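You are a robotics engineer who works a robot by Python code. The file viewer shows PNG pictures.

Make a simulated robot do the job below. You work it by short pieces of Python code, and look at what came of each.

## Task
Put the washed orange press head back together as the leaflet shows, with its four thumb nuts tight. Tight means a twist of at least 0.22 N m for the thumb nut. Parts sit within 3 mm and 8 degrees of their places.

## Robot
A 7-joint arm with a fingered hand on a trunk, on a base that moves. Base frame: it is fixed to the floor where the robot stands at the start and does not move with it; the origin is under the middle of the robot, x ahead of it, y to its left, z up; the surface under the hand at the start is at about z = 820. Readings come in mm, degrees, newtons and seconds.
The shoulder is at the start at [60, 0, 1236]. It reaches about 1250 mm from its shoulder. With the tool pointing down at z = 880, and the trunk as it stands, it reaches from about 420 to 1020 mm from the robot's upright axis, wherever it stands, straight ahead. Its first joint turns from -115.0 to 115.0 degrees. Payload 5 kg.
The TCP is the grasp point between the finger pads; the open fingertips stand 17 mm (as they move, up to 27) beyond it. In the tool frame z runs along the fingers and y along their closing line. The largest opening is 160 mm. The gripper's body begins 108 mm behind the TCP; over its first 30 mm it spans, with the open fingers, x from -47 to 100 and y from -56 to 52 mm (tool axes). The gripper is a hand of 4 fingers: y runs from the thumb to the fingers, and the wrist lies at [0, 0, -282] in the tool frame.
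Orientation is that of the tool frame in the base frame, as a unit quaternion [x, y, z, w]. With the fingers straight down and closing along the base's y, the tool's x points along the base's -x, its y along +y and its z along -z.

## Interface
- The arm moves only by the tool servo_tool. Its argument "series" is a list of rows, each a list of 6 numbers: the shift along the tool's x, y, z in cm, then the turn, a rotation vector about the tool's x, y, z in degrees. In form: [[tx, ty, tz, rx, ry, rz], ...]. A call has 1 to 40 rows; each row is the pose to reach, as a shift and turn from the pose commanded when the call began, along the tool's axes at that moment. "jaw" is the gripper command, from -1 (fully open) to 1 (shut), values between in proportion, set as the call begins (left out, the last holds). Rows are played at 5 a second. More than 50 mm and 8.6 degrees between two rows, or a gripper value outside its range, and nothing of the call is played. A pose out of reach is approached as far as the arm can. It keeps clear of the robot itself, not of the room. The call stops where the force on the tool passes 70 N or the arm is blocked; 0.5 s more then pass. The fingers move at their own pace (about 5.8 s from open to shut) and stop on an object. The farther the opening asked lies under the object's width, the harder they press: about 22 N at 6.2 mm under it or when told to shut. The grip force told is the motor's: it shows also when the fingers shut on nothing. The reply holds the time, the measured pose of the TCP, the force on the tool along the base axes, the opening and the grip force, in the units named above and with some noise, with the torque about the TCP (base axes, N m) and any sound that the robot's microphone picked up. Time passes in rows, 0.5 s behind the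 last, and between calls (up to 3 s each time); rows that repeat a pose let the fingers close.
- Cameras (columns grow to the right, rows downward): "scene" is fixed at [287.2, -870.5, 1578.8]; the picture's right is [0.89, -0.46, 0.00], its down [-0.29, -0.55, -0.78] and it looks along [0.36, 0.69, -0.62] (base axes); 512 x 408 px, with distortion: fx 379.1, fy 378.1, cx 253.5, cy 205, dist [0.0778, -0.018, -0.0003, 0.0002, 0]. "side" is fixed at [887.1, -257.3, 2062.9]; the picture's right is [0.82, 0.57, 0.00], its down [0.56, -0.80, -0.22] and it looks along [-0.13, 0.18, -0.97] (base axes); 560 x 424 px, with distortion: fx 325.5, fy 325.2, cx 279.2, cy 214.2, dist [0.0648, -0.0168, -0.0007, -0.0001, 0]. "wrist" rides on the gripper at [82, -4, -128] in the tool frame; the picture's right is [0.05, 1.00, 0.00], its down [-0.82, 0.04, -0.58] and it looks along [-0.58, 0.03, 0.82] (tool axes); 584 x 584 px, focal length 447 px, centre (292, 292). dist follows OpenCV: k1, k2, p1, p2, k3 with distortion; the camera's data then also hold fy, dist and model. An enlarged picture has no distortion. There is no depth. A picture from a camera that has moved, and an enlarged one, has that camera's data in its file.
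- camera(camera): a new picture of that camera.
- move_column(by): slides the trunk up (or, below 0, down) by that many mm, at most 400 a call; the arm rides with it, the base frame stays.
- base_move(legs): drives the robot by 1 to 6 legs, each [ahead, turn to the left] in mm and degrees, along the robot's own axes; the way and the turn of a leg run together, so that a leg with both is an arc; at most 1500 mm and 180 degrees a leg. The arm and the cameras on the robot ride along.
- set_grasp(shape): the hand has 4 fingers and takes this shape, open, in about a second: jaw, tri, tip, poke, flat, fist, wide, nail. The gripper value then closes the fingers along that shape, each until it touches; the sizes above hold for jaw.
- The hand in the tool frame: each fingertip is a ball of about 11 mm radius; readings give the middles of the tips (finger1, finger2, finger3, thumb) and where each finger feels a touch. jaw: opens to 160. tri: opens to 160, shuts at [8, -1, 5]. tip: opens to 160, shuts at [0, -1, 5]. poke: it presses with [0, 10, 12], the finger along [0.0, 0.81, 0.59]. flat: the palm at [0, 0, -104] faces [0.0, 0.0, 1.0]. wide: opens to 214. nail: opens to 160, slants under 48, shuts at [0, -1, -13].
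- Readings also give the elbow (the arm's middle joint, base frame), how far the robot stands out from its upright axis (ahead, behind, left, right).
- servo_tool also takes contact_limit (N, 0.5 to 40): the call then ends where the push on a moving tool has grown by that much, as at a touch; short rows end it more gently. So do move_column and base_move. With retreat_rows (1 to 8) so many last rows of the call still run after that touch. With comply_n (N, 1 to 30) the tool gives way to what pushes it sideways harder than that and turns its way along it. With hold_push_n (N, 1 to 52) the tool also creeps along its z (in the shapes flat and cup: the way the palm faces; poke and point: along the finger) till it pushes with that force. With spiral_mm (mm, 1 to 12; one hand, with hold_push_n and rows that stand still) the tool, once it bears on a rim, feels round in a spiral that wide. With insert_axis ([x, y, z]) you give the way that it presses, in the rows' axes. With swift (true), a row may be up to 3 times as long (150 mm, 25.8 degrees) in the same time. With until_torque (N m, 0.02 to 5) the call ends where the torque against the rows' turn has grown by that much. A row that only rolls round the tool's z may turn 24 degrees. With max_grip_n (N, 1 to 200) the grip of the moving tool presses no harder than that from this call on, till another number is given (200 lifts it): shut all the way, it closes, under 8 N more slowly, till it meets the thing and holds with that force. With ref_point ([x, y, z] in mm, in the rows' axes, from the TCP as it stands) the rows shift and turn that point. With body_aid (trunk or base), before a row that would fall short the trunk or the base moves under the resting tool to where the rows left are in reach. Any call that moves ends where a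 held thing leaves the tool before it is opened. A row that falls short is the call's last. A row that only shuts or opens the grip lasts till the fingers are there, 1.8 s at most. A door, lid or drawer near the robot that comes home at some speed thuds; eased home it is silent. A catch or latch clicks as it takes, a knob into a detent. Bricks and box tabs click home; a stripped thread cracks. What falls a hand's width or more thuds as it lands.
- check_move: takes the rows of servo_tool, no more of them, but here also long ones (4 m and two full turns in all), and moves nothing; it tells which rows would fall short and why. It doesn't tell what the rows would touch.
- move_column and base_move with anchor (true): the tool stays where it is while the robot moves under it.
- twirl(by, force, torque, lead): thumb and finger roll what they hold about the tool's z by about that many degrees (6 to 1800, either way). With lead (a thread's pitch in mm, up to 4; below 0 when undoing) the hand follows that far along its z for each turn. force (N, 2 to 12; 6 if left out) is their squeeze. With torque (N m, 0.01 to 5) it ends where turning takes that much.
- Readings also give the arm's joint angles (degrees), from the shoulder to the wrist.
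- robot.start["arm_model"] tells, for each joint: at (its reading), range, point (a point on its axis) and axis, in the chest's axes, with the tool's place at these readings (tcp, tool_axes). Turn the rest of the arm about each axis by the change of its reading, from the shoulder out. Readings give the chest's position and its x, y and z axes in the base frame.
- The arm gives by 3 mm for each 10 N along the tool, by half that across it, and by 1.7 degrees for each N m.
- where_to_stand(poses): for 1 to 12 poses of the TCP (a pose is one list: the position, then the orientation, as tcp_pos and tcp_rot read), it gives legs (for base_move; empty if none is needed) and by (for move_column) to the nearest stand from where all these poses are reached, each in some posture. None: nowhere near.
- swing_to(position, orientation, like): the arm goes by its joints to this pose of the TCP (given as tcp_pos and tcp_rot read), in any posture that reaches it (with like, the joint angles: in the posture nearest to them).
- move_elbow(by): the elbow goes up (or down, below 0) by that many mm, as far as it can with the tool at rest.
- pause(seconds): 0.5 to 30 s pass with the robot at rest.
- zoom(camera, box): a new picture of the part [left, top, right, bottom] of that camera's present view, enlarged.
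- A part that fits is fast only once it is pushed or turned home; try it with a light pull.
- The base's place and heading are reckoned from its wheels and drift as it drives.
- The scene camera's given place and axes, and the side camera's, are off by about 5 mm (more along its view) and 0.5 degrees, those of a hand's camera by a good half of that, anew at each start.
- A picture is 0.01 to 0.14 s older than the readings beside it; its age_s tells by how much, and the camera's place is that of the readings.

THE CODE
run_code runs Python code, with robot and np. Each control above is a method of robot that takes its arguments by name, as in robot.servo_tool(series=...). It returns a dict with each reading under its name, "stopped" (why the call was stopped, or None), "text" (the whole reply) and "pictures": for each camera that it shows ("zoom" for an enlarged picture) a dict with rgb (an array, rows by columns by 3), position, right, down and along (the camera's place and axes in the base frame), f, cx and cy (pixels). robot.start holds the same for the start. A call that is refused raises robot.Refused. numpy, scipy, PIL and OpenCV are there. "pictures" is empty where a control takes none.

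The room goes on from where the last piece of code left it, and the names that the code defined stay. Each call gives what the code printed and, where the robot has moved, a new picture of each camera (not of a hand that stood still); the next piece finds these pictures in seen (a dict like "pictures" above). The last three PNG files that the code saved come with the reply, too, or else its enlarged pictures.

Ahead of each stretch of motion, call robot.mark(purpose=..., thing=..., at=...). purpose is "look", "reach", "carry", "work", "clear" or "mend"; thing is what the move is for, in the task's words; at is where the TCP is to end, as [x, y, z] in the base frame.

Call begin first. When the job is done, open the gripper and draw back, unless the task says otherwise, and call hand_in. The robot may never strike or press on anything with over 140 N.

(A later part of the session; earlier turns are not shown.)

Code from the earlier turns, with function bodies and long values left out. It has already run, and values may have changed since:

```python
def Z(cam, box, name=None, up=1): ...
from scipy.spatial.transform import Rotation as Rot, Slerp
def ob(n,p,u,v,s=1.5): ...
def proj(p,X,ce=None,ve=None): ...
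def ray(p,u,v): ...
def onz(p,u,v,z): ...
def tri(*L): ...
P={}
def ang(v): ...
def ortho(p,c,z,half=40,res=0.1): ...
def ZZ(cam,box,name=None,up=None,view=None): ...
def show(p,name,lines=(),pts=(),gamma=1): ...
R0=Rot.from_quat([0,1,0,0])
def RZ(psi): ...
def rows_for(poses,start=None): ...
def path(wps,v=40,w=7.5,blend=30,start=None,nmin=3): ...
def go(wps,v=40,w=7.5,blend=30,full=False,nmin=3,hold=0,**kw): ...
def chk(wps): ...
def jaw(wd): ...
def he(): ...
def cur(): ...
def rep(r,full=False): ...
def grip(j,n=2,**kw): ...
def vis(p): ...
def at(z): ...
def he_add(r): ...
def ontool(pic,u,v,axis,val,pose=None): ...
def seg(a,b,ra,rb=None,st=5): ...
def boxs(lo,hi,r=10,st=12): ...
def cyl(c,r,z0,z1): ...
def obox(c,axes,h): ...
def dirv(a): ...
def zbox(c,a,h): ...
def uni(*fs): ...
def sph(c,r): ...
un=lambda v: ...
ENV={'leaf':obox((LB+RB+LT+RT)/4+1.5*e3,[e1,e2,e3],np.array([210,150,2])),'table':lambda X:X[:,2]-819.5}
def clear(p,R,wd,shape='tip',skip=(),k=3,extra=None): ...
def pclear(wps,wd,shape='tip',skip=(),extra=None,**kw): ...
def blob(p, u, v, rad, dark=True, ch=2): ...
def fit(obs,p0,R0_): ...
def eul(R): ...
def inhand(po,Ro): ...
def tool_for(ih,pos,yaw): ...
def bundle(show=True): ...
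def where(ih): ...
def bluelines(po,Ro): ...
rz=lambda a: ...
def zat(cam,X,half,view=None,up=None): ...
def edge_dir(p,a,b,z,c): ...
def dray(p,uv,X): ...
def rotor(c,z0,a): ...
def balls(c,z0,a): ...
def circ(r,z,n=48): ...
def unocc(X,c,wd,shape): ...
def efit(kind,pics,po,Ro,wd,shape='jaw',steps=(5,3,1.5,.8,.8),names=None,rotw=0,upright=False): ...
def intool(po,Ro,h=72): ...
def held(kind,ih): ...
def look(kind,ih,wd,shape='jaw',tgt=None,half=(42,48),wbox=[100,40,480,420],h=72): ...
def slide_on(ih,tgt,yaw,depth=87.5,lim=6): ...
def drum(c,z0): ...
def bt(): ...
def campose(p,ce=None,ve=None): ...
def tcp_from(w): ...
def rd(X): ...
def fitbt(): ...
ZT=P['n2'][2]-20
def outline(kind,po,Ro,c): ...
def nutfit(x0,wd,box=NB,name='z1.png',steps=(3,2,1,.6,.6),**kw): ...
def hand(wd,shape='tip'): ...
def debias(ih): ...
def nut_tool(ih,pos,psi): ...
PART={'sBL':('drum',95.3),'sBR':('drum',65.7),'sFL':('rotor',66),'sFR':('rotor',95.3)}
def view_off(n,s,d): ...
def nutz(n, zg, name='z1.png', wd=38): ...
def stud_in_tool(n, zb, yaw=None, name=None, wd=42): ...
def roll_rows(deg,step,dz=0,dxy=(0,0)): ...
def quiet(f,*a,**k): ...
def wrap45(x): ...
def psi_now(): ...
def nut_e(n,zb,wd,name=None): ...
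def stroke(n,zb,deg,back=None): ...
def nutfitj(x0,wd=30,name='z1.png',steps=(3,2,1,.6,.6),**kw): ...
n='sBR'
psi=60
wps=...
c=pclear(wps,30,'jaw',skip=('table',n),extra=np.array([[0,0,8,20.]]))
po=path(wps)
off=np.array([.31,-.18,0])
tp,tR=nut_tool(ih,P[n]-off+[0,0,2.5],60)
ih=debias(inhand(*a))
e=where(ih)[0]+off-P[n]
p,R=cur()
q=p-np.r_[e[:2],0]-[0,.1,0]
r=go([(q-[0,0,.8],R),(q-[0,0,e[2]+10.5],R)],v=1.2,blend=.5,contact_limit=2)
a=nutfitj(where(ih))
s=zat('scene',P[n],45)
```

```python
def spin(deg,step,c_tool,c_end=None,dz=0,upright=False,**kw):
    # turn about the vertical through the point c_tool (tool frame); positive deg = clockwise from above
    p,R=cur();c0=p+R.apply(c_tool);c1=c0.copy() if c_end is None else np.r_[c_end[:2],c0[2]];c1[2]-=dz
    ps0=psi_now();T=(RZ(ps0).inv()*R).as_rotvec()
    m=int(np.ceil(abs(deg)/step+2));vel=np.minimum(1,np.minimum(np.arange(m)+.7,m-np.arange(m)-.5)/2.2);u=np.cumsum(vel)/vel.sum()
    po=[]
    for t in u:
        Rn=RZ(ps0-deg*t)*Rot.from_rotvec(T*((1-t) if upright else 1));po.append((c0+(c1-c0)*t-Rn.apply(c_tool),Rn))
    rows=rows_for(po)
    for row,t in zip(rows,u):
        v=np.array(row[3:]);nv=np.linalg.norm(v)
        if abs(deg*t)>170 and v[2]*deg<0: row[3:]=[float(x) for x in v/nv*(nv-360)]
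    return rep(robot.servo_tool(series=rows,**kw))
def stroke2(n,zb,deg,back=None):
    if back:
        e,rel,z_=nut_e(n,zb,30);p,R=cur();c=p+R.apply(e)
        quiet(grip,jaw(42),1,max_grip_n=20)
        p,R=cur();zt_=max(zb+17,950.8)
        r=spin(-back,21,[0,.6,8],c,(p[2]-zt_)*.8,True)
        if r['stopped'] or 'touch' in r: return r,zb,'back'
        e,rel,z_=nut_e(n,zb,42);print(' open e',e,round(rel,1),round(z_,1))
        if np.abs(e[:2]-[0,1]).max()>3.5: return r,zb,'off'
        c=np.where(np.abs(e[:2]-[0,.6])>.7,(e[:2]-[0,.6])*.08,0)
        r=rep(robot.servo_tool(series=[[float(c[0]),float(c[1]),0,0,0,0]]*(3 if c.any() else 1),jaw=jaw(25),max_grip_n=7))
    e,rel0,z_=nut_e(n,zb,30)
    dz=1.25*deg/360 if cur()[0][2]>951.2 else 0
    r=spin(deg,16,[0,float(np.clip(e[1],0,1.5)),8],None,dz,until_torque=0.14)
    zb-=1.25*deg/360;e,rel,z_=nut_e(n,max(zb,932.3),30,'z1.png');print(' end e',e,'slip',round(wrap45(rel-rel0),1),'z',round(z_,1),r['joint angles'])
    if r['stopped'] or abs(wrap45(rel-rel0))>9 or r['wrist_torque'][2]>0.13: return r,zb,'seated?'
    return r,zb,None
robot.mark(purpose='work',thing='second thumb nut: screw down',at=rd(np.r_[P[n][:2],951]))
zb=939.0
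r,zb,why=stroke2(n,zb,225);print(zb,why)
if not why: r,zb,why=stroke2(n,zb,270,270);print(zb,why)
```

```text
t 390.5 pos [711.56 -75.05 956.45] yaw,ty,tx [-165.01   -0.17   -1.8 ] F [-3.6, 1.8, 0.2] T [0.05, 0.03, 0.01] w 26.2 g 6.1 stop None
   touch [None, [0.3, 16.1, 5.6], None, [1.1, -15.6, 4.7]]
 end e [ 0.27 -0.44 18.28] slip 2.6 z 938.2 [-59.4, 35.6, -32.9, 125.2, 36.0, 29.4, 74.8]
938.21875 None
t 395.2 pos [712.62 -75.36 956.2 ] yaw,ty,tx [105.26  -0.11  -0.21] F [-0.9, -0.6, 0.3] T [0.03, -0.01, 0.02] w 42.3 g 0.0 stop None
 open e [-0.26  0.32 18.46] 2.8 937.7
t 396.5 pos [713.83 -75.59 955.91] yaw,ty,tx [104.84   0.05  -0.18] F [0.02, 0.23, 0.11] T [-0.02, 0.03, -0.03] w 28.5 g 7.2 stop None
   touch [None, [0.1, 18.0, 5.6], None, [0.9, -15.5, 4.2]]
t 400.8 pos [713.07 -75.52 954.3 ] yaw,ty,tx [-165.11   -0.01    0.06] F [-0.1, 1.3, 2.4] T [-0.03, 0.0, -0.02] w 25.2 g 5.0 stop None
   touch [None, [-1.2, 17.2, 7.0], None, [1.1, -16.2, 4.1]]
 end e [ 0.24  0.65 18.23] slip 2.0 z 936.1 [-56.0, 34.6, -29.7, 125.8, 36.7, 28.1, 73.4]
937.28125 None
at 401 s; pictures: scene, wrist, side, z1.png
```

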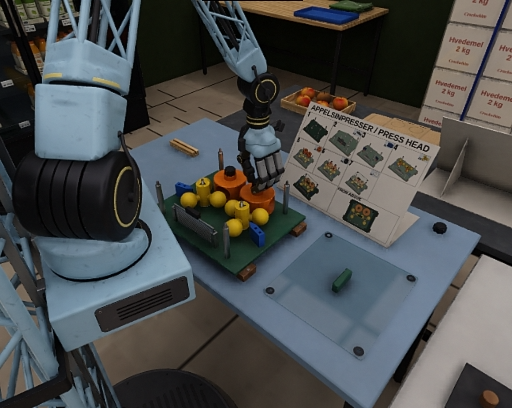

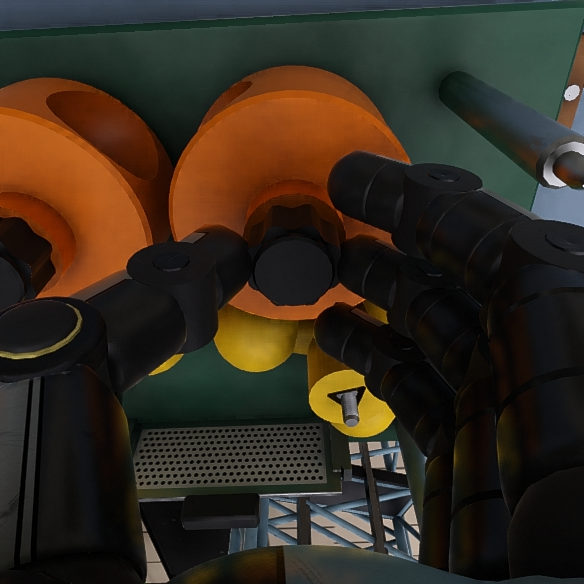

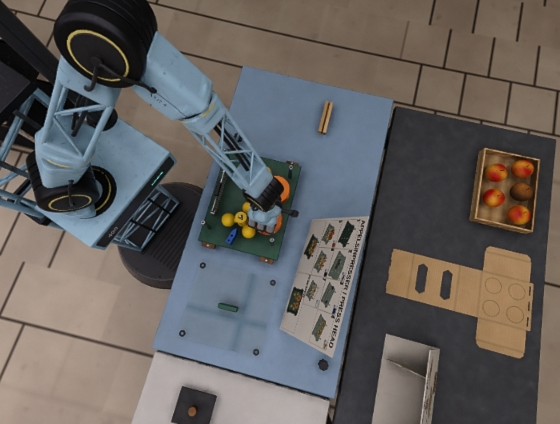

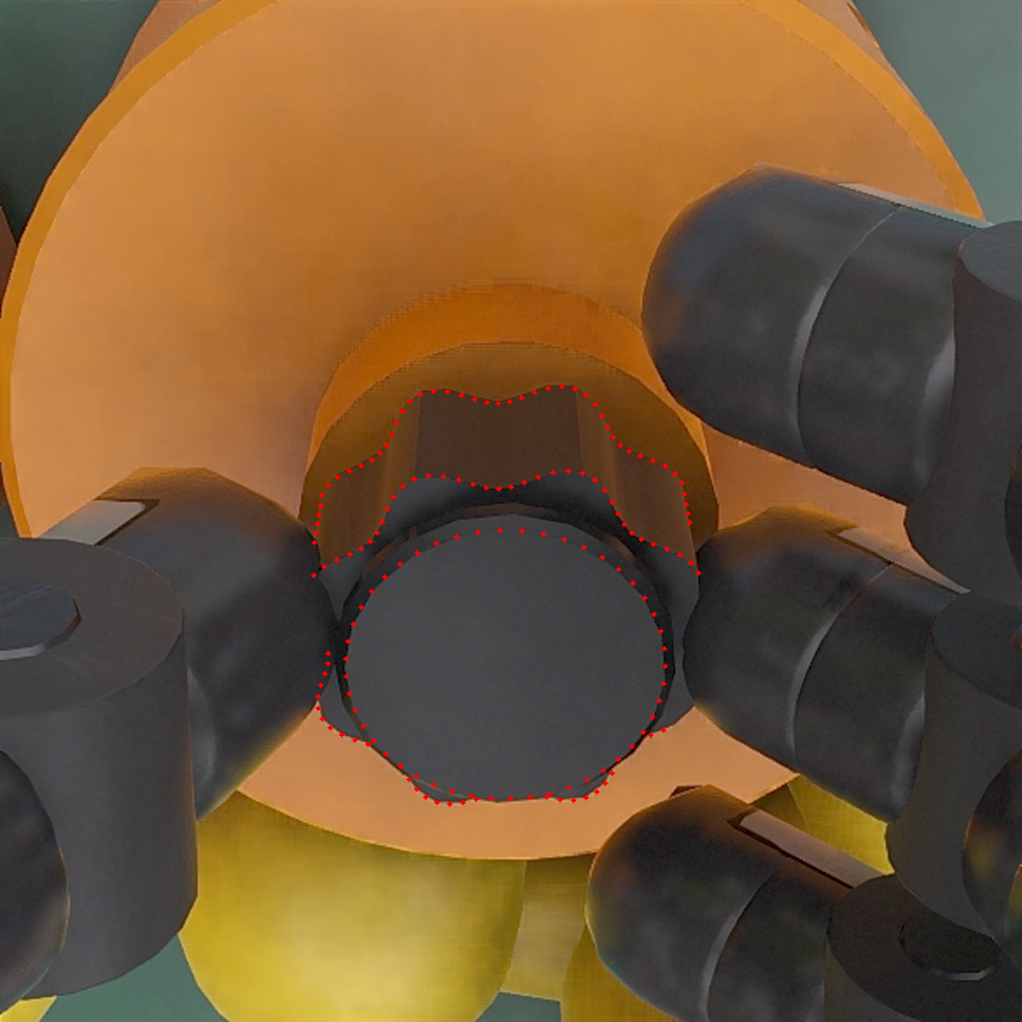

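```python
zb=936.8
for i in range(5):
    r,zb,why=stroke2(n,zb,270,270);print(zb,why)
    if why: break
```

```text
t 405.9 pos [712.04 -75.07 955.76] yaw,ty,tx [104.96  -0.15  -0.23] F [0.0, 0.0, -0.2] T [-0.01, 0.01, 0.02] w 41.4 g 0.0 stop None
 open e [ 0.26 -0.05 18.  ] 4.7 937.8
t 407.2 pos [711.98 -74.16 954.05] yaw,ty,tx [104.88  -0.16  -0.24] F [0.25, -0.1, -0.12] T [0.0, 0.02, 0.01] w 28.7 g 7.1 stop None
   touch [None, [-1.4, 16.9, 6.2], None, [0.8, -14.3, 4.0]]
t 411.5 pos [712.   -74.52 954.74] yaw,ty,tx [-164.79   -0.36    0.47] F [1.5, 0.3, -1.0] T [-0.03, 0.01, 0.04] w 25.5 g 2.8 stop None
   touch [None, [-1.1, 18.2, 7.1], None, [1.3, -15.6, 3.3]]
 end e [ 0.44  1.11 17.92] slip 1.5 z 936.8 [-55.5, 34.5, -29.0, 126.1, 37.5, 27.4, 72.3]
935.8625 None
t 416.3 pos [714.25 -76.88 952.84] yaw,ty,tx [105.4    0.17  -0.2 ] F [0.3, 0.8, -0.4] T [0.01, -0.02, -0.04] w 42.6 g 0.0 stop None
 open e [-1.1   1.03 17.03] 6.2 935.8
t 418.2 pos [713.22 -73.78 952.41] yaw,ty,tx [105.19   0.26  -0.11] F [0.78, 0.03, -0.02] T [-0.03, 0.02, -0.01] w 28.2 g 7.2 stop None
   touch [None, [-1.6, 17.7, 7.6], None, [0.8, -14.3, 4.3]]
t 422.4 pos [710.59 -73.89 950.41] yaw,ty,tx [-165.02   -0.22   -0.14] F [-1.3, -0.1, -0.2] T [-0.01, -0.02, 0.0] w 27.1 g 6.9 stop None
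   touch [None, [-0.8, 17.7, 6.8], None, [1.1, -14.5, 4.5]]
 end e [ 0.74  1.8  16.76] slip 1.1 z 933.7 [-57.3, 35.2, -30.8, 125.9, 38.1, 28.2, 72.3]
934.925 None
t 427.1 pos [713.77 -76.07 953.13] yaw,ty,tx [105.06   0.15  -0.2 ] F [-0.1, -0.7, 1.1] T [0.01, 0.02, 0.01] w 41.9 g 0.1 stop None
 open e [-0.32  1.02 17.77] 7.2 935.4
t 428.6 pos [714.85 -76.15 952.15] yaw,ty,tx [104.77   0.19  -0.21] F [0.2, 0.13, 0.08] T [0.02, 0.0, 0.0] w 27.7 g 7.0 stop None
   touch [None, [-1.1, 18.6, 6.5], None, [1.5, -15.1, 4.1]]
t 432.8 pos [712.84 -74.2  952.51] yaw,ty,tx [-165.42   -0.23   -0.17] F [2.2, 1.0, 0.4] T [-0.05, 0.0, 0.03] w 26.3 g 4.9 stop None
   touch [None, [-1.4, 17.7, 5.4], None, [2.0, -15.3, 5.4]]
 end e [ 0.44  1.07 17.73] slip 1.7 z 934.8 [-57.0, 35.1, -30.6, 125.9, 37.9, 28.0, 72.8]
933.9875 None
t 437.7 pos [714.84 -73.18 951.71] yaw,ty,tx [105.13  -0.38   0.39] F [0.0, 0.0, -0.5] T [0.0, -0.01, 0.03] w 40.3 g 0.0 stop None
 open e [ 0.93  2.87 18.13] 8.7 933.6
t 438.7 pos [712.93 -74.35 951.44] yaw,ty,tx [104.9   -0.36   0.41] F [0.29, 0.07, 0.4] T [-0.05, 0.02, 0.02] w 27.7 g 6.8 stop None
   touch [None, [-0.9, 18.0, 5.8], None, [1.9, -15.3, 4.2]]
t 442.8 pos [710.09 -74.82 950.76] yaw,ty,tx [-164.96    0.61    0.27] F [-0.3, -0.3, -0.5] T [-0.04, 0.0, 0.09] w 26.0 g 5.6 stop None
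   touch [None, [-1.1, 17.4, 7.2], None, [1.4, -14.6, 4.0]]
 end e [ 1.58  1.79 17.04] slip -3.9 z 933.7 [-56.3, 35.4, -30.2, 125.6, 38.5, 28.9, 71.6]
933.05 None
t 447.8 pos [713.9  -75.34 949.52] yaw,ty,tx [104.96   0.07  -0.34] F [-0.5, -0.4, -0.7] T [0.02, 0.05, 0.02] w 40.9 g 0.0 stop None
 open e [-0.04  1.37 16.86] 5.1 932.7
t 449.1 pos [712.26 -75.44 949.7 ] yaw,ty,tx [104.82   0.13  -0.37] F [1.21, 0.1, 0.27] T [-0.02, 0.01, 0.0] w 30.0 g 7.3 stop None
   touch [None, [-0.8, 16.8, 6.8], None, [1.6, -15.9, 3.7]]
t 455.2 pos [712.22 -75.5  950.  ] yaw,ty,tx [-165.     -0.44    0.33] F [0.1, -1.1, -0.3] T [-0.04, -0.01, 0.08] w 26.1 g 4.8 stop None
   touch [None, [-0.8, 17.0, 7.7], None, [0.6, -15.9, 3.7]]
 end e [-0.07  0.63 17.14] slip -2.6 z 932.9 [-56.2, 35.0, -29.8, 126.1, 38.3, 27.3, 71.9]
932.1125 None
at 455 s; pictures: scene, wrist, side, z1.png
```

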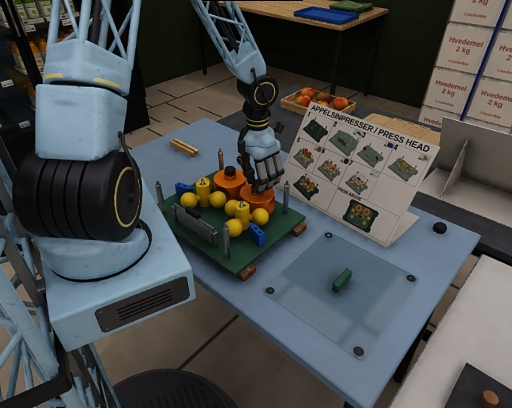

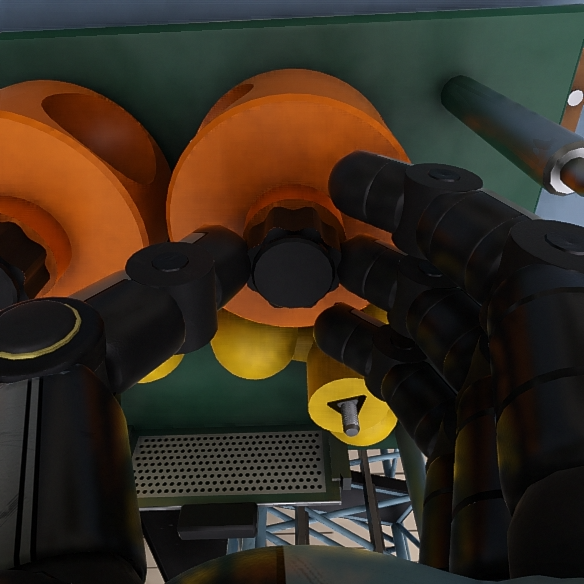

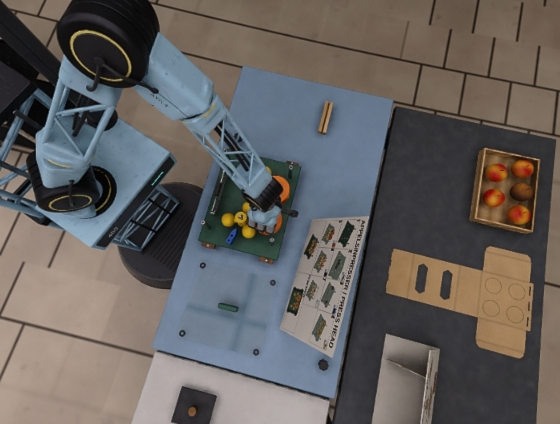

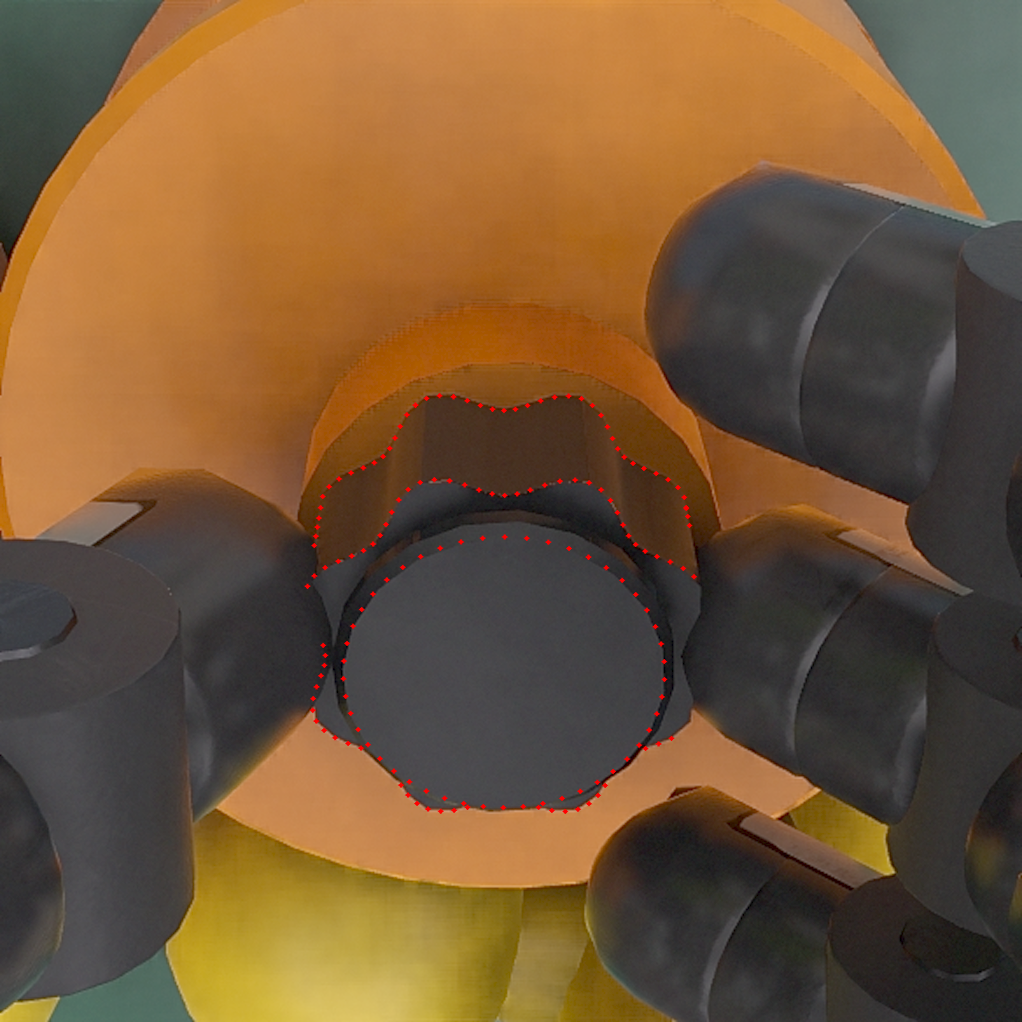

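```python
robot.mark(purpose='work',thing='second thumb nut: tighten',at=rd(cur()[0]))
e0,rel0,_=nut_e(n,932.8,26);print(e0,rel0,psi_now())
rows=[[0]*6]*2+roll_rows(70,2.5)
r=rep(robot.servo_tool(series=rows,ref_point=[0,2,0],jaw=jaw(18),max_grip_n=20,until_torque=0.29))
e1,rel1,_=nut_e(n,932.8,26,'z1.png');print(e1,rel1,psi_now());print(r['text'][-300:])
```

```text
[-0.01  0.61 17.03] 2.6580071821733497 -165.00376879876157
t 459.1 pos [710.97 -72.66 949.34] yaw,ty,tx [-178.6    -0.72   -0.12] F [-1.0, 0.9, 1.9] T [-0.02, -0.02, 0.3] w 23.4 g 18.0 stop stopped in row 10: the torque grew by the amount asked; the commanded pose is now the measured one
   touch [None, [-1.2, 18.9, 7.2], None, [0.3, -14.1, 3.4]]
   stopped in row 10 the torque grew by the amount asked; the commanded pose is now the measured one
[ 0.74  2.01 16.82] 8.139573664664113 -178.6019660670215

robot x, y, heading: [208.6, -344.3, 0.1]
stands out: [607.0, 310.0, 358.0, 350.0]
chest position: [211.0, -347.8, 1236.7]
chest axes: [[1.0, 0.0059, 0.0], [-0.0059, 1.0, -0.0004], [0.0, 0.0004, 1.0]]
stopped in row 10: the torque grew by the amount asked; the commanded pose is now the measured one
at 459 s; pictures: scene, wrist, side, z1.png
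```

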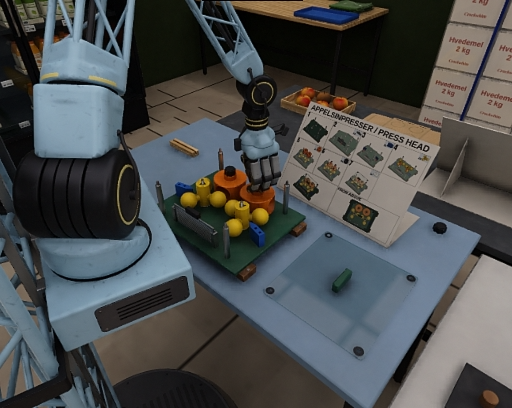

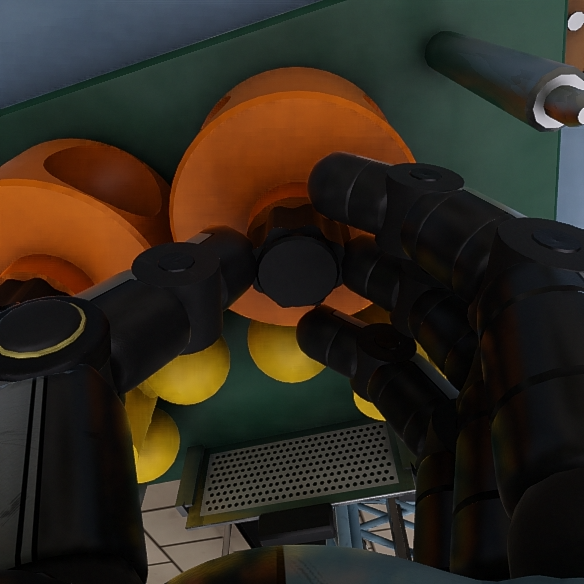

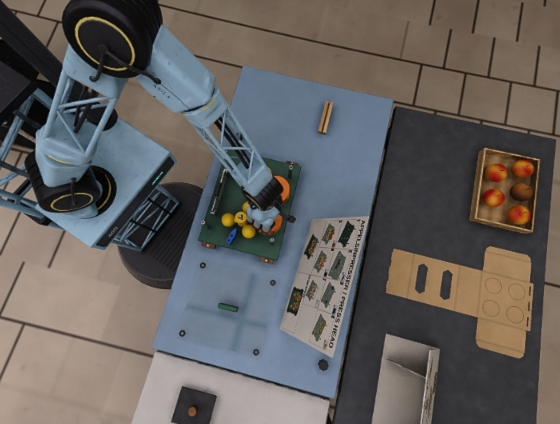

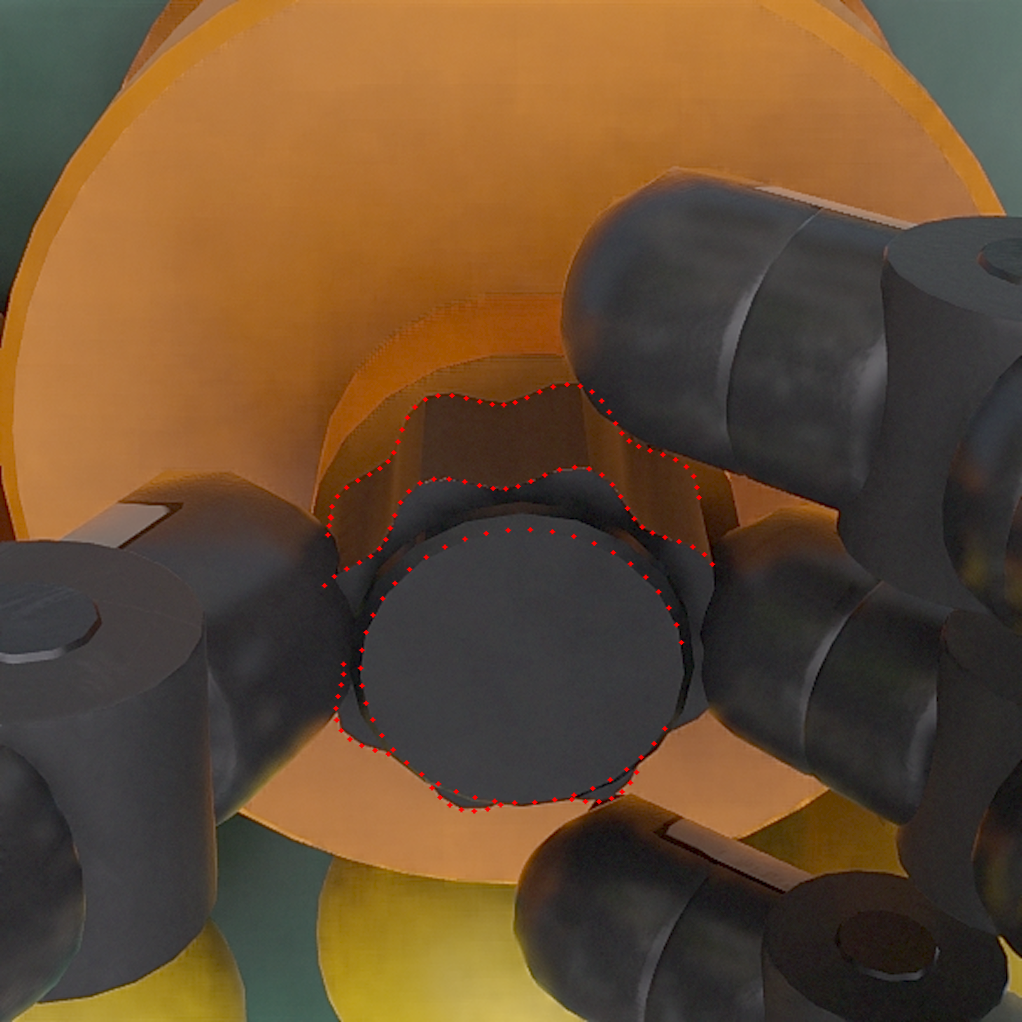

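```python
c_=robot.camera(camera='side');print({k:v for k,v in c_.items() if k not in('pictures',)})
ENV['nutBR']=(lambda X,c=P['sBR'].copy(): np.maximum(np.hypot(X[:,0]-c[0],X[:,1]-c[1])-17.8,X[:,2]-953))
for s_ in range(-180,181,20): print(s_,clear(np.r_[P['n3'][:2],ZT+19],RZ(s_),45,'jaw',skip=('n3','table'),k=1)[0][:2],clear(np.r_[P['sFL'][:2],950.5],RZ(s_),42,'jaw',skip=('sFL','rotL'),k=1)[0][:2],clear(np.r_[P['sFR'][:2],950.5],RZ(s_),42,'jaw',skip=('sFR','rotR'),k=1)[0][:2])
d=zat('side',P['n3'],47);show(d,'z1.png',pts=np.array([P['n3']]),gamma=.6)
```

```text
{'stopped': None, 'text': 'taken', 'taken': ''}
-180 (3.4, 'plate') (24.5, 'drumL') (28.5, 'drumR')
-160 (10.3, 'plate') (17.0, 'drumL') (29.5, 'drumR')
-140 (3.6, 'plate') (14.9, 'drumL') (19.7, 'drumR')
-120 (2.7, 'plate') (8.1, 'nutBL') (15.2, 'drumR')
-100 (8.5, 'plate') (11.9, 'nutBL') (10.7, 'nutBR')
-80 (20.3, 'plate') (13.8, 'nutBL') (8.1, 'nutBR')
-60 (36.2, 'plate') (8.1, 'nutBL') (14.1, 'nutBR')
-40 (38.6, 'plate') (10.0, 'nutBL') (12.7, 'nutBR')
-20 (24.7, 'plate') (15.3, 'drumL') (8.1, 'nutBR')
0 (16.3, 'plate') (19.4, 'drumL') (14.7, 'drumR')
20 (13.8, 'plate') (29.0, 'drumL') (16.6, 'drumR')
40 (16.1, 'plate') (29.0, 'drumL') (23.8, 'drumR')
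60 (23.3, 'plate') (22.3, 'drumL') (33.0, 'drumR')
80 (33.2, 'postFL') (17.1, 'nutBL') (25.0, 'drumR')
100 (10.8, 'postFL') (16.1, 'nutBL') (19.9, 'drumR')
120 (12.2, 'postFL') (19.9, 'drumL') (16.1, 'nutBR')
140 (9.7, 'plate') (24.7, 'drumL') (16.8, 'nutBR')
160 (2.9, 'plate') (32.6, 'drumL') (21.9, 'drumR')
180 (3.4, 'plate') (24.5, 'drumL') (28.5, 'drumR')
at 459 s; pictures: z1.png
```

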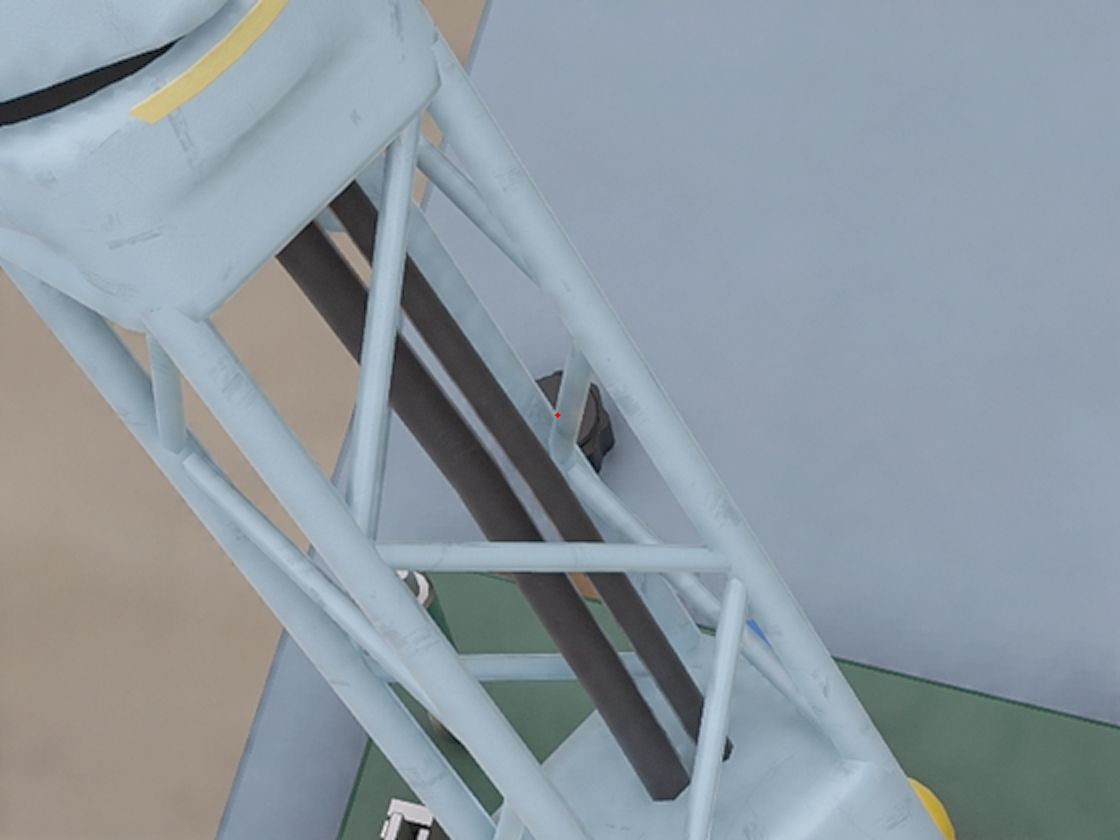

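```python
p,R=cur()
nn=P['n3'].copy();psi=-52
hov=np.r_[nn[:2],ZT+55]
wps=[(p+[0,0,45],RZ(-176)),(p+[-30,22,85],RZ(-160)),(np.r_[hov[:2]+[30,-15],1035],RZ(-78)),(hov+[0,0,80],RZ(psi-4)),(hov,RZ(psi))]
c=pclear(wps,45,'jaw',skip=('nutBR','sBR','drumR'))
po=path(wps);print(len(po),robot.check_move(series=rows_for(po))['text'])
if c>10:
    robot.mark(purpose='clear',thing='thumb nut on the right drum',at=rd(p))
    grip(jaw(45),1,max_grip_n=20)
    robot.mark(purpose='reach',thing='third thumb nut',at=rd(np.r_[nn[:2],ZT+19]))
    r=go(wps)
    a=stud_in_tool('n3',ZT,name='z1.png',wd=45);intool(*a,20);print(r['joint angles'])
    s=zat('scene',P['sBR'],45);show(s,'z2.png',gamma=.6)
```

```text
clear [('postBR', (16.3, [30.0, 48.0, -19.0], [711.0, -73.0, 957.0])), ('n3', (21.9, [0.0, 32.0, 6.0], [407.0, 145.0, 876.0])), ('rotR', (26.7, [-30.0, 32.0, 6.0], [711.0, -73.0, 957.0]))]
23 every row is in reach
fingertips at the last pose, as now bent (base frame): [[403.0, 174.0, 875.0], [431.0, 158.0, 872.0], [439.0, 127.0, 876.0], [391.0, 127.0, 875.0]]
t 460.5 pos [711.27 -74.11 950.45] yaw,ty,tx [-179.13   -0.56    0.01] F [-0.59, 1.15, 0.58] T [-0.01, -0.01, 0.01] w 45.1 g 0.0 stop None
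t 465.6 pos [406.77 146.46 874.84] yaw,ty,tx [-51.99   0.06   0.24] F [0.7, -0.8, -0.1] T [0.01, 0.01, 0.0] w 45.3 g 0.1 stop None
efit n [191] med mm 0.11 pos [405.67 144.88 820.36] eul [32.37  0.08  0.05]
top in tool [-0.74 -1.89 34.47] axis [0.14 0.13]
[-77.3, 39.8, -3.8, 126.0, 10.2, 14.2, 27.1]
at 466 s; pictures: scene, wrist, side, z1.png, z2.png
```

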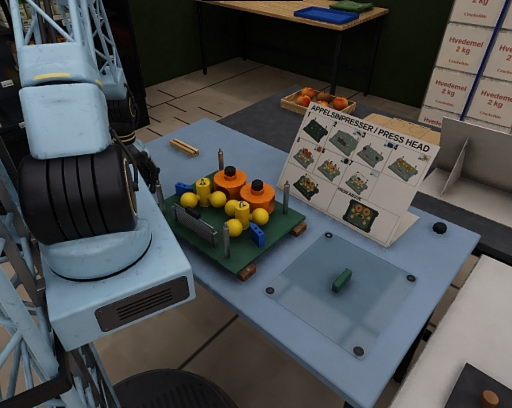

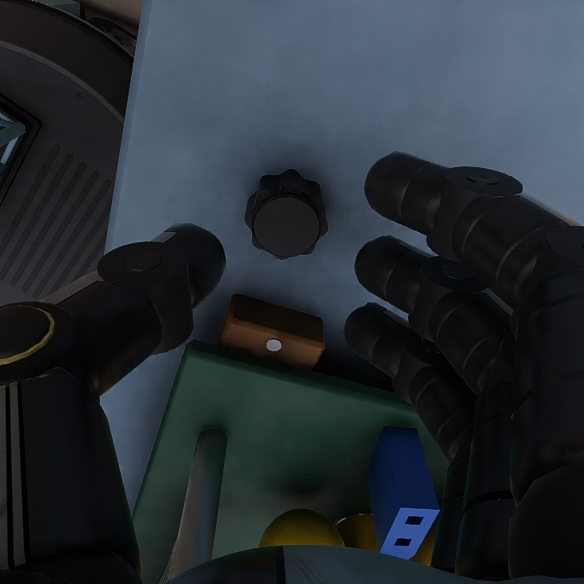

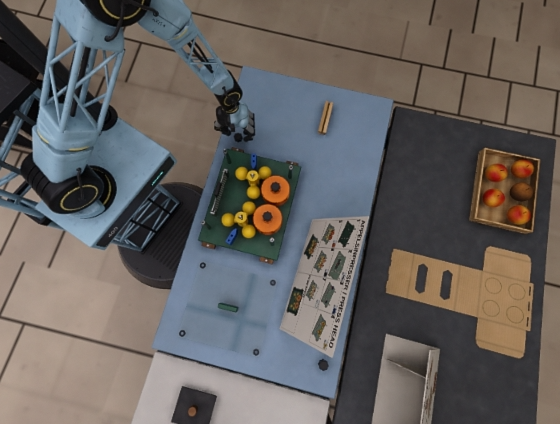

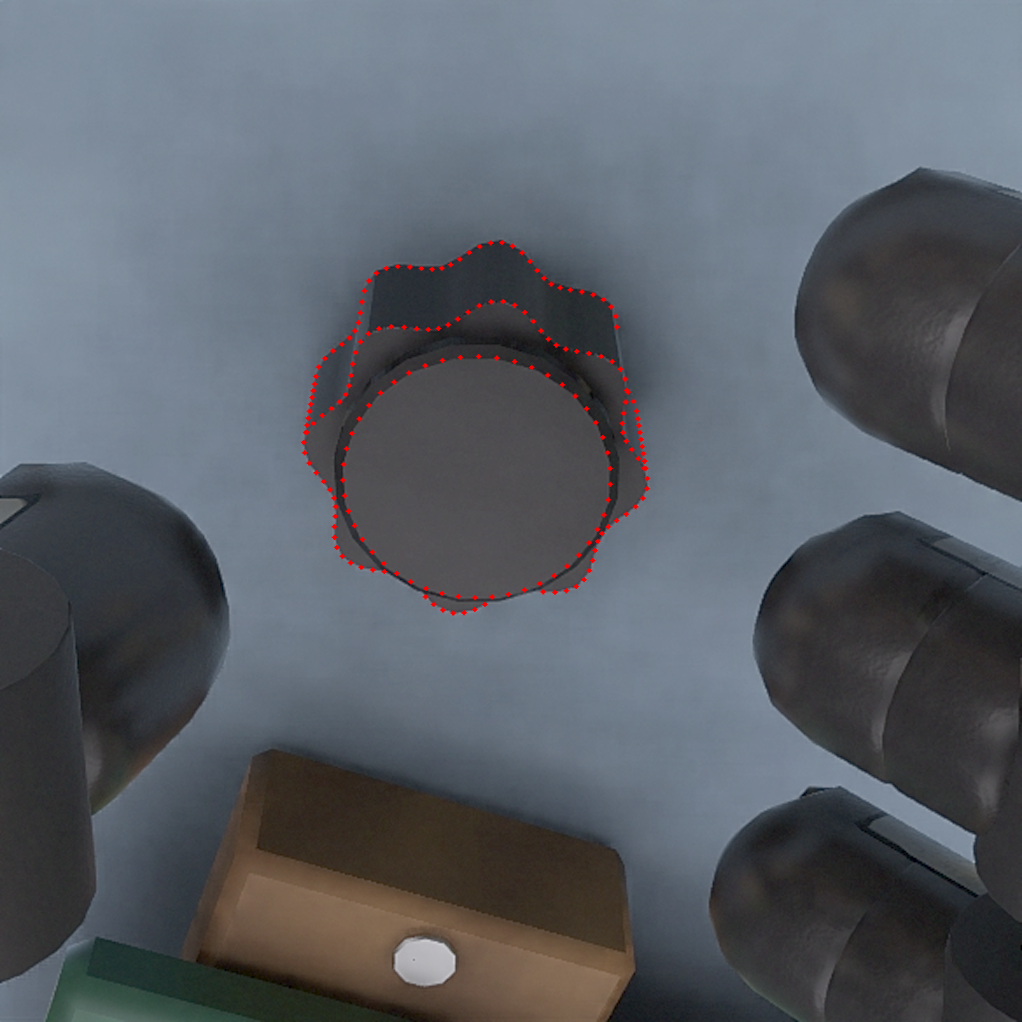

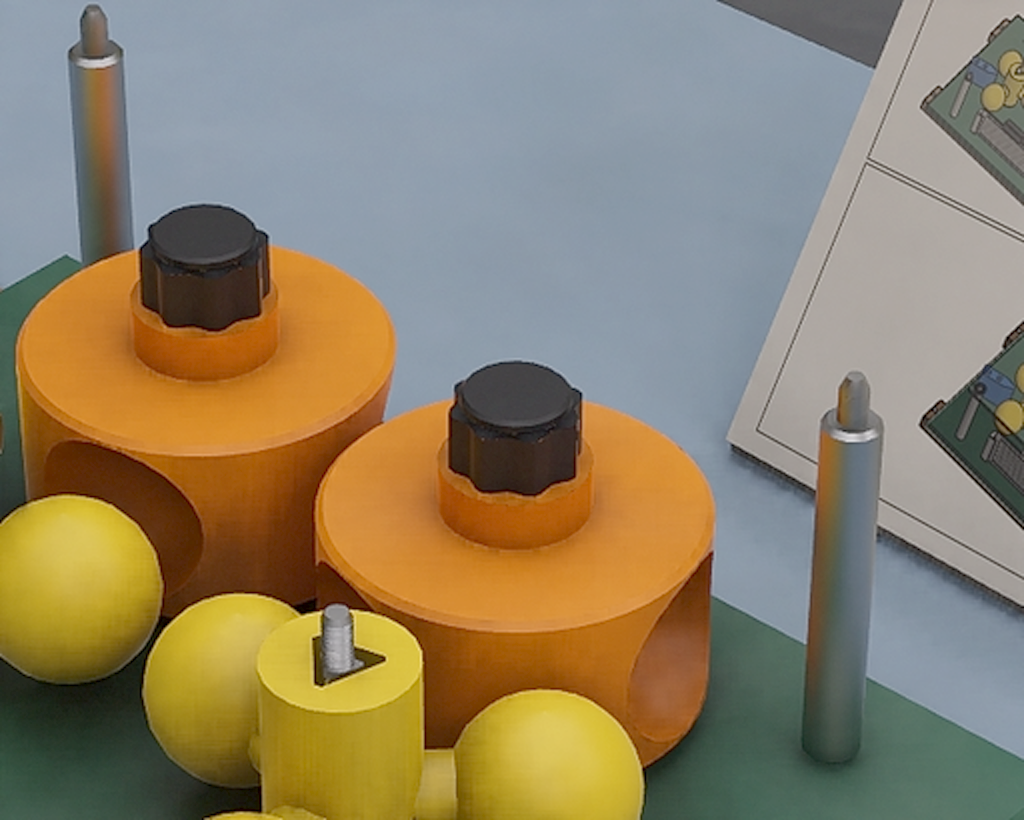

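```python
print(PART)
d=zat('side',P['sBR'],47)
for k_ in('sBR','sBL'):
    efit('drum',[s,d],P[k_]-[0,0,87.3],rz(PART[k_][1]),45,'jaw',steps=(2.5,1.5,.8,.8),upright=True)
psi=-36
tg=np.r_[a[0][:2],a[0][2]+19]-RZ(psi).apply([0,-.3,0])
r=go([(tg,RZ(psi))],v=14,w=5,nmin=5)
a=stud_in_tool('n3',ZT,wd=45);intool(*a,20)
p,R=cur();e=R.inv().apply(a[0]-p);print(e)
if abs(e[0])<1.0 and abs(e[1])<2.5 and 17<e[2]<21:
    r=grip(jaw(24),3,max_grip_n=6);print(r['fingertips'],r.get('touch'))
    a=nutfitj(a)
```

```text
{'sBL': ('drum', 95.3), 'sBR': ('drum', 65.7), 'sFL': ('rotor', 66), 'sFR': ('rotor', 95.3)}
efit n [171, 173] med mm 0.15 pos [712.48 -75.74 860.67] eul [65.46 -0.04 -0.  ]
efit n [166, 157] med mm 0.18 pos [673.05  30.12 860.72] eul [95.57 -0.02  0.03]
t 467.5 pos [407.71 143.17 840.63] yaw,ty,tx [-35.9    0.    -0.23] F [0.0, -0.9, 0.2] T [0.01, -0.03, 0.01] w 45.3 g 0.1 stop None
efit n [182] med mm 0.09 pos [407.34 144.33 822.25] eul [32.38  0.07  0.04]
top in tool [ 0.95  0.72 -1.63] axis [-0.21 -0.18]
[ 1.02  0.79 18.37]
at 468 s; pictures: scene, wrist, side, 616_zoom.png, 619_zoom.png
```

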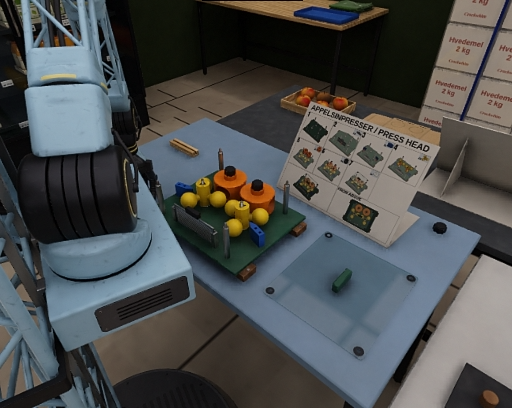

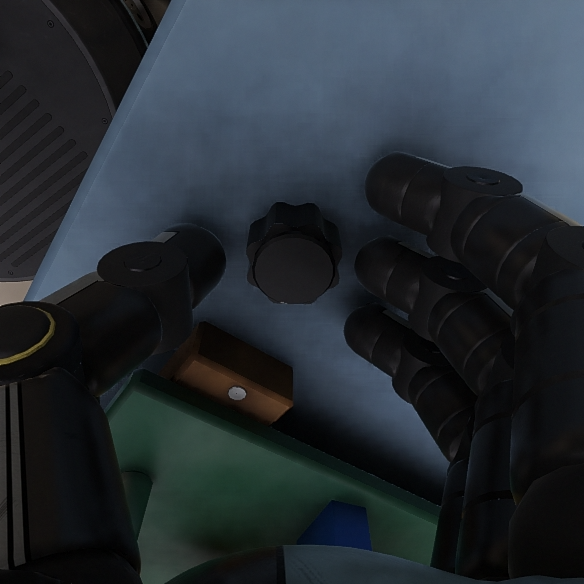

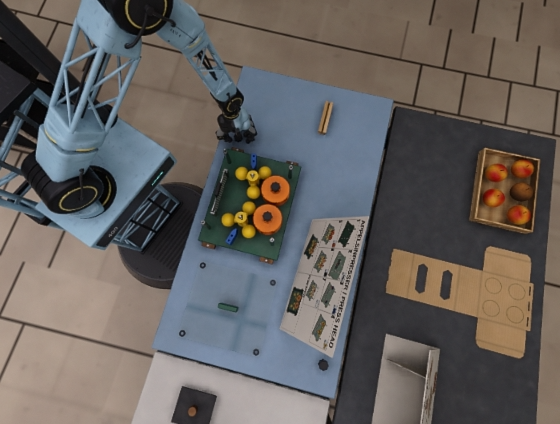

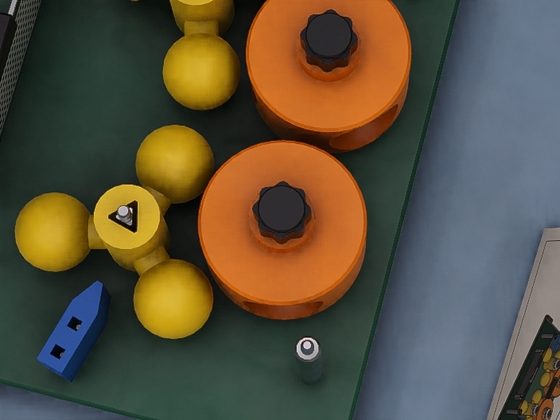

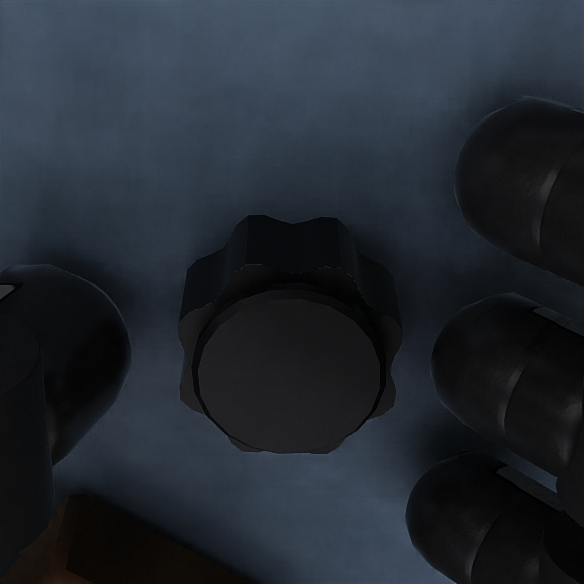

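```python
r=rep(robot.servo_tool(series=[[.08,0.03,0,0,0,0]]*4,jaw=jaw(24),max_grip_n=6));print(r['fingertips'],r.get('touch'))
a=nutfitj(a)
```

```text
t 469.1 pos [407.69 143.96 840.45] yaw,ty,tx [-35.94   0.04  -0.18] F [-0.03, 0.22, -0.11] T [-0.01, -0.01, 0.03] w 29.5 g 6.0 stop None
   touch [None, [-0.1, 17.9, 6.1], None, [0.0, -14.5, 4.1]]
[[30.4, 23.0, 4.6], [-0.1, 26.3, 6.1], [-30.2, 23.0, 5.4], [0.0, -25.8, 3.3]] [None, [-0.1, 17.9, 6.1], None, [0.0, -14.5, 4.1]]
efit n [157] med mm 0.1 pos [407.8  144.81 823.36] eul [32.59  2.59 -1.41]
top in tool [-0.03  1.67 -2.89] axis [-1.34  2.5 ]
at 469 s; pictures: scene, wrist, side, z1.png
```

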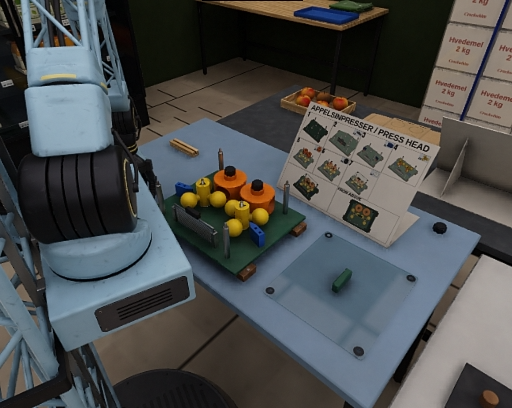

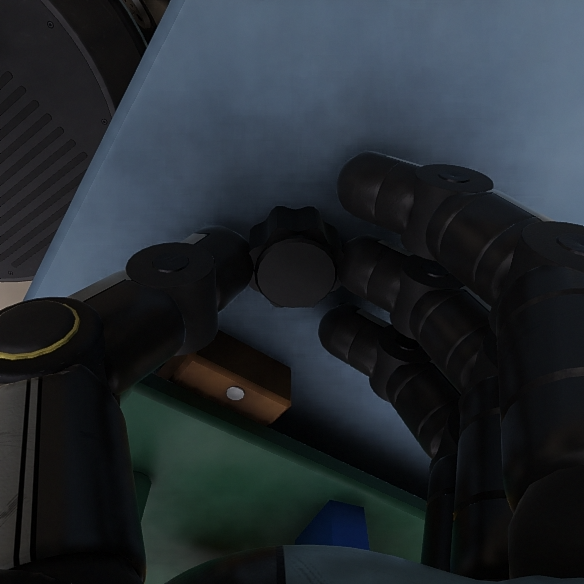

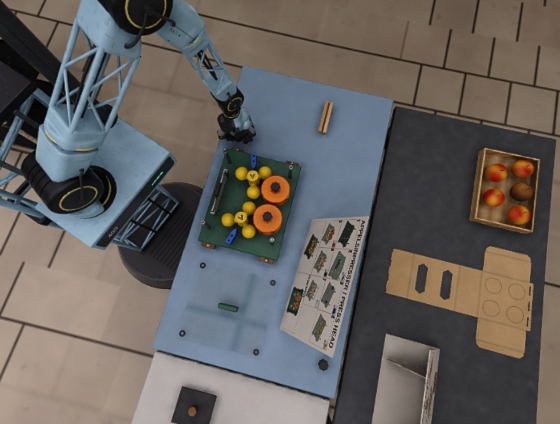

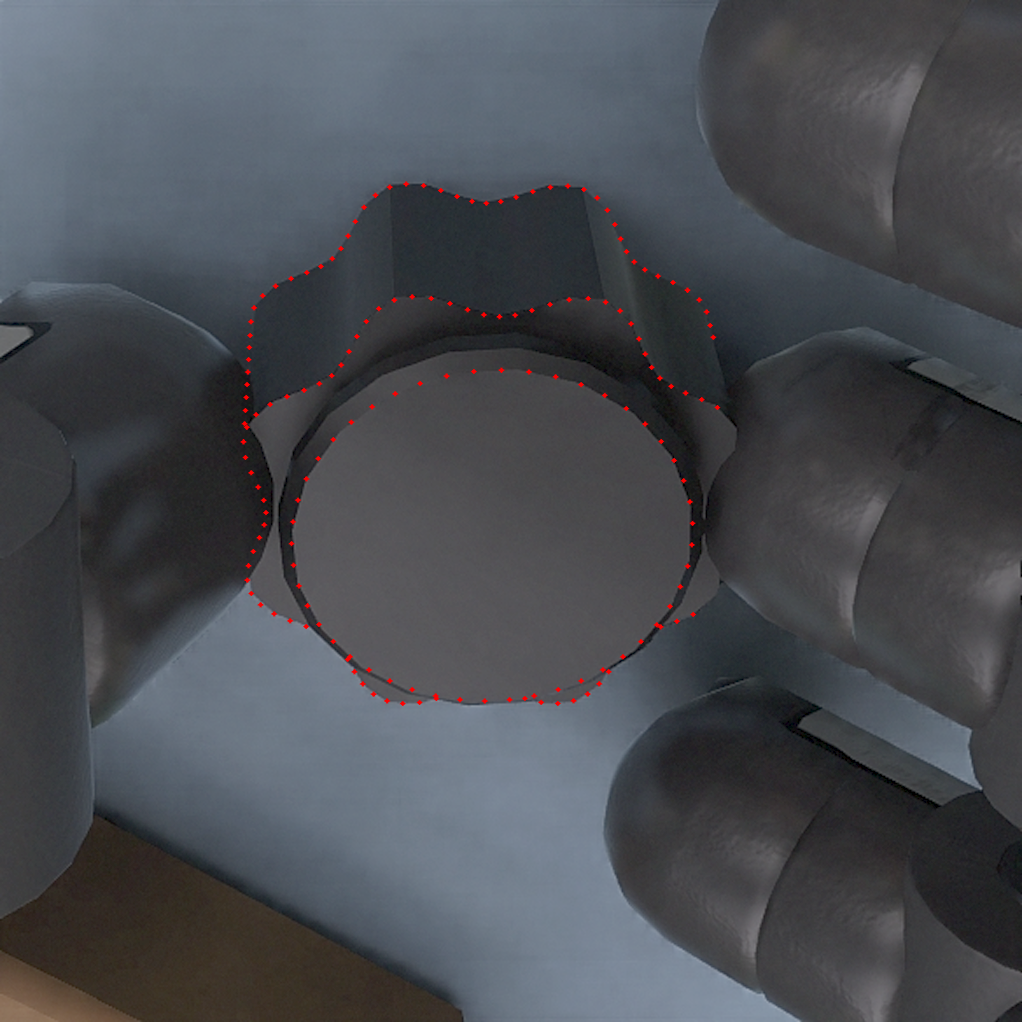

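```python
del ENV['n3']
ih_prev=ih
n='sFL';psi=75
tp,tR=nut_tool(ih_prev,P[n]+[0,0,8],psi)
p,R=cur()
wps=[(p+[0,0,100],RZ(-28)),(np.r_[p[0]+20,p[1]-5,1030],RZ(-4)),(np.r_[tp[0]-25,tp[1]+20,1040],RZ(58)),(tp+[0,0,35],tR),(tp,tR)]
c=pclear(wps,30,'jaw',skip=('table',n,'rotL'),extra=np.array([[0,0,8,20.]]))
po=path(wps);print(len(po),robot.check_move(series=rows_for(po))['text'])
def ray_to(b,pic,z):
    c=campose(pic)[0];return c+(b-c)*(z-c[2])/(b[2]-c[2])
if c>10:
    robot.mark(purpose='carry',thing='third thumb nut to the left rotor stud',at=rd(tp-[0,0,17]))
    r=go(wps)
    a=nutfitj(where(ih_prev));print(r['joint angles'],r.get('touch'),r["joints allow a turn about the tool's z of"])
    s=zat('scene',P[n],45);d=zat('side',P[n],47)
    off=view_off(n,s,d);print('off',off)
    b=efit('nut',[s],a[0]+off,a[1],30,'jaw',steps=(1.5,.8,.8),rotw=30,names=['z2.png'])
    print('scene',ray_to(b[0],s,a[0][2]+off[2])-P[n],'wrist',a[0]+off-P[n])
```

```text
clear [('nutBL', (28.3, [0.0, -37.0, -20.0], [580.0, 20.0, 974.0])), ('plate', (37.5, [0.0, -40.0, -24.0], [408.0, 144.0, 848.0])), ('drumL', (42.4, [0.0, -27.0, 4.0], [580.0, 20.0, 974.0]))]
21 every row is in reach
fingertips at the last pose, as now bent (base frame): [[547.0, -8.0, 970.0], [552.0, 22.0, 969.0], [563.0, 50.0, 970.0], [602.0, 8.0, 971.0]]
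t 473.6 pos [578.1   20.07 975.14] yaw,ty,tx [74.51  1.41  0.63] F [0.0, -0.3, 0.6] T [0.0, -0.01, -0.03] w 29.5 g 5.8 stop None
   touch [None, [0.7, 17.6, 6.3], None, [-0.1, -15.4, 3.6]]
efit n [159] med mm 0.09 pos [576.75  20.09 958.03] eul [143.15  -0.16  -1.22]
top in tool [-0.07  1.55 -2.85] axis [-1.36  2.01]
[-29.3, 28.3, 22.2, 130.9, -21.9, 24.6, -94.8] [None, [0.7, 17.6, 6.3], None, [-0.1, -15.4, 3.6]] [340.0, -120.0]
efit n [214, 86] med mm 0.15 pos [578.71  20.11 860.7 ] eul [66.28  0.12 -0.04]
efit n [170] med mm 0.12 pos [577.79  19.52 861.94] eul [66.19  0.02  0.1 ]
off [ 1.04  0.78 -1.24]
efit n [151] med mm 0.14 pos [572.36   5.3  967.53] eul [143.69  -0.11  -0.99]
scene [-1.52  0.59  8.68] wrist [-1.11  0.84  8.68]
at 474 s; pictures: scene, wrist, side, z1.png, z2.png
```

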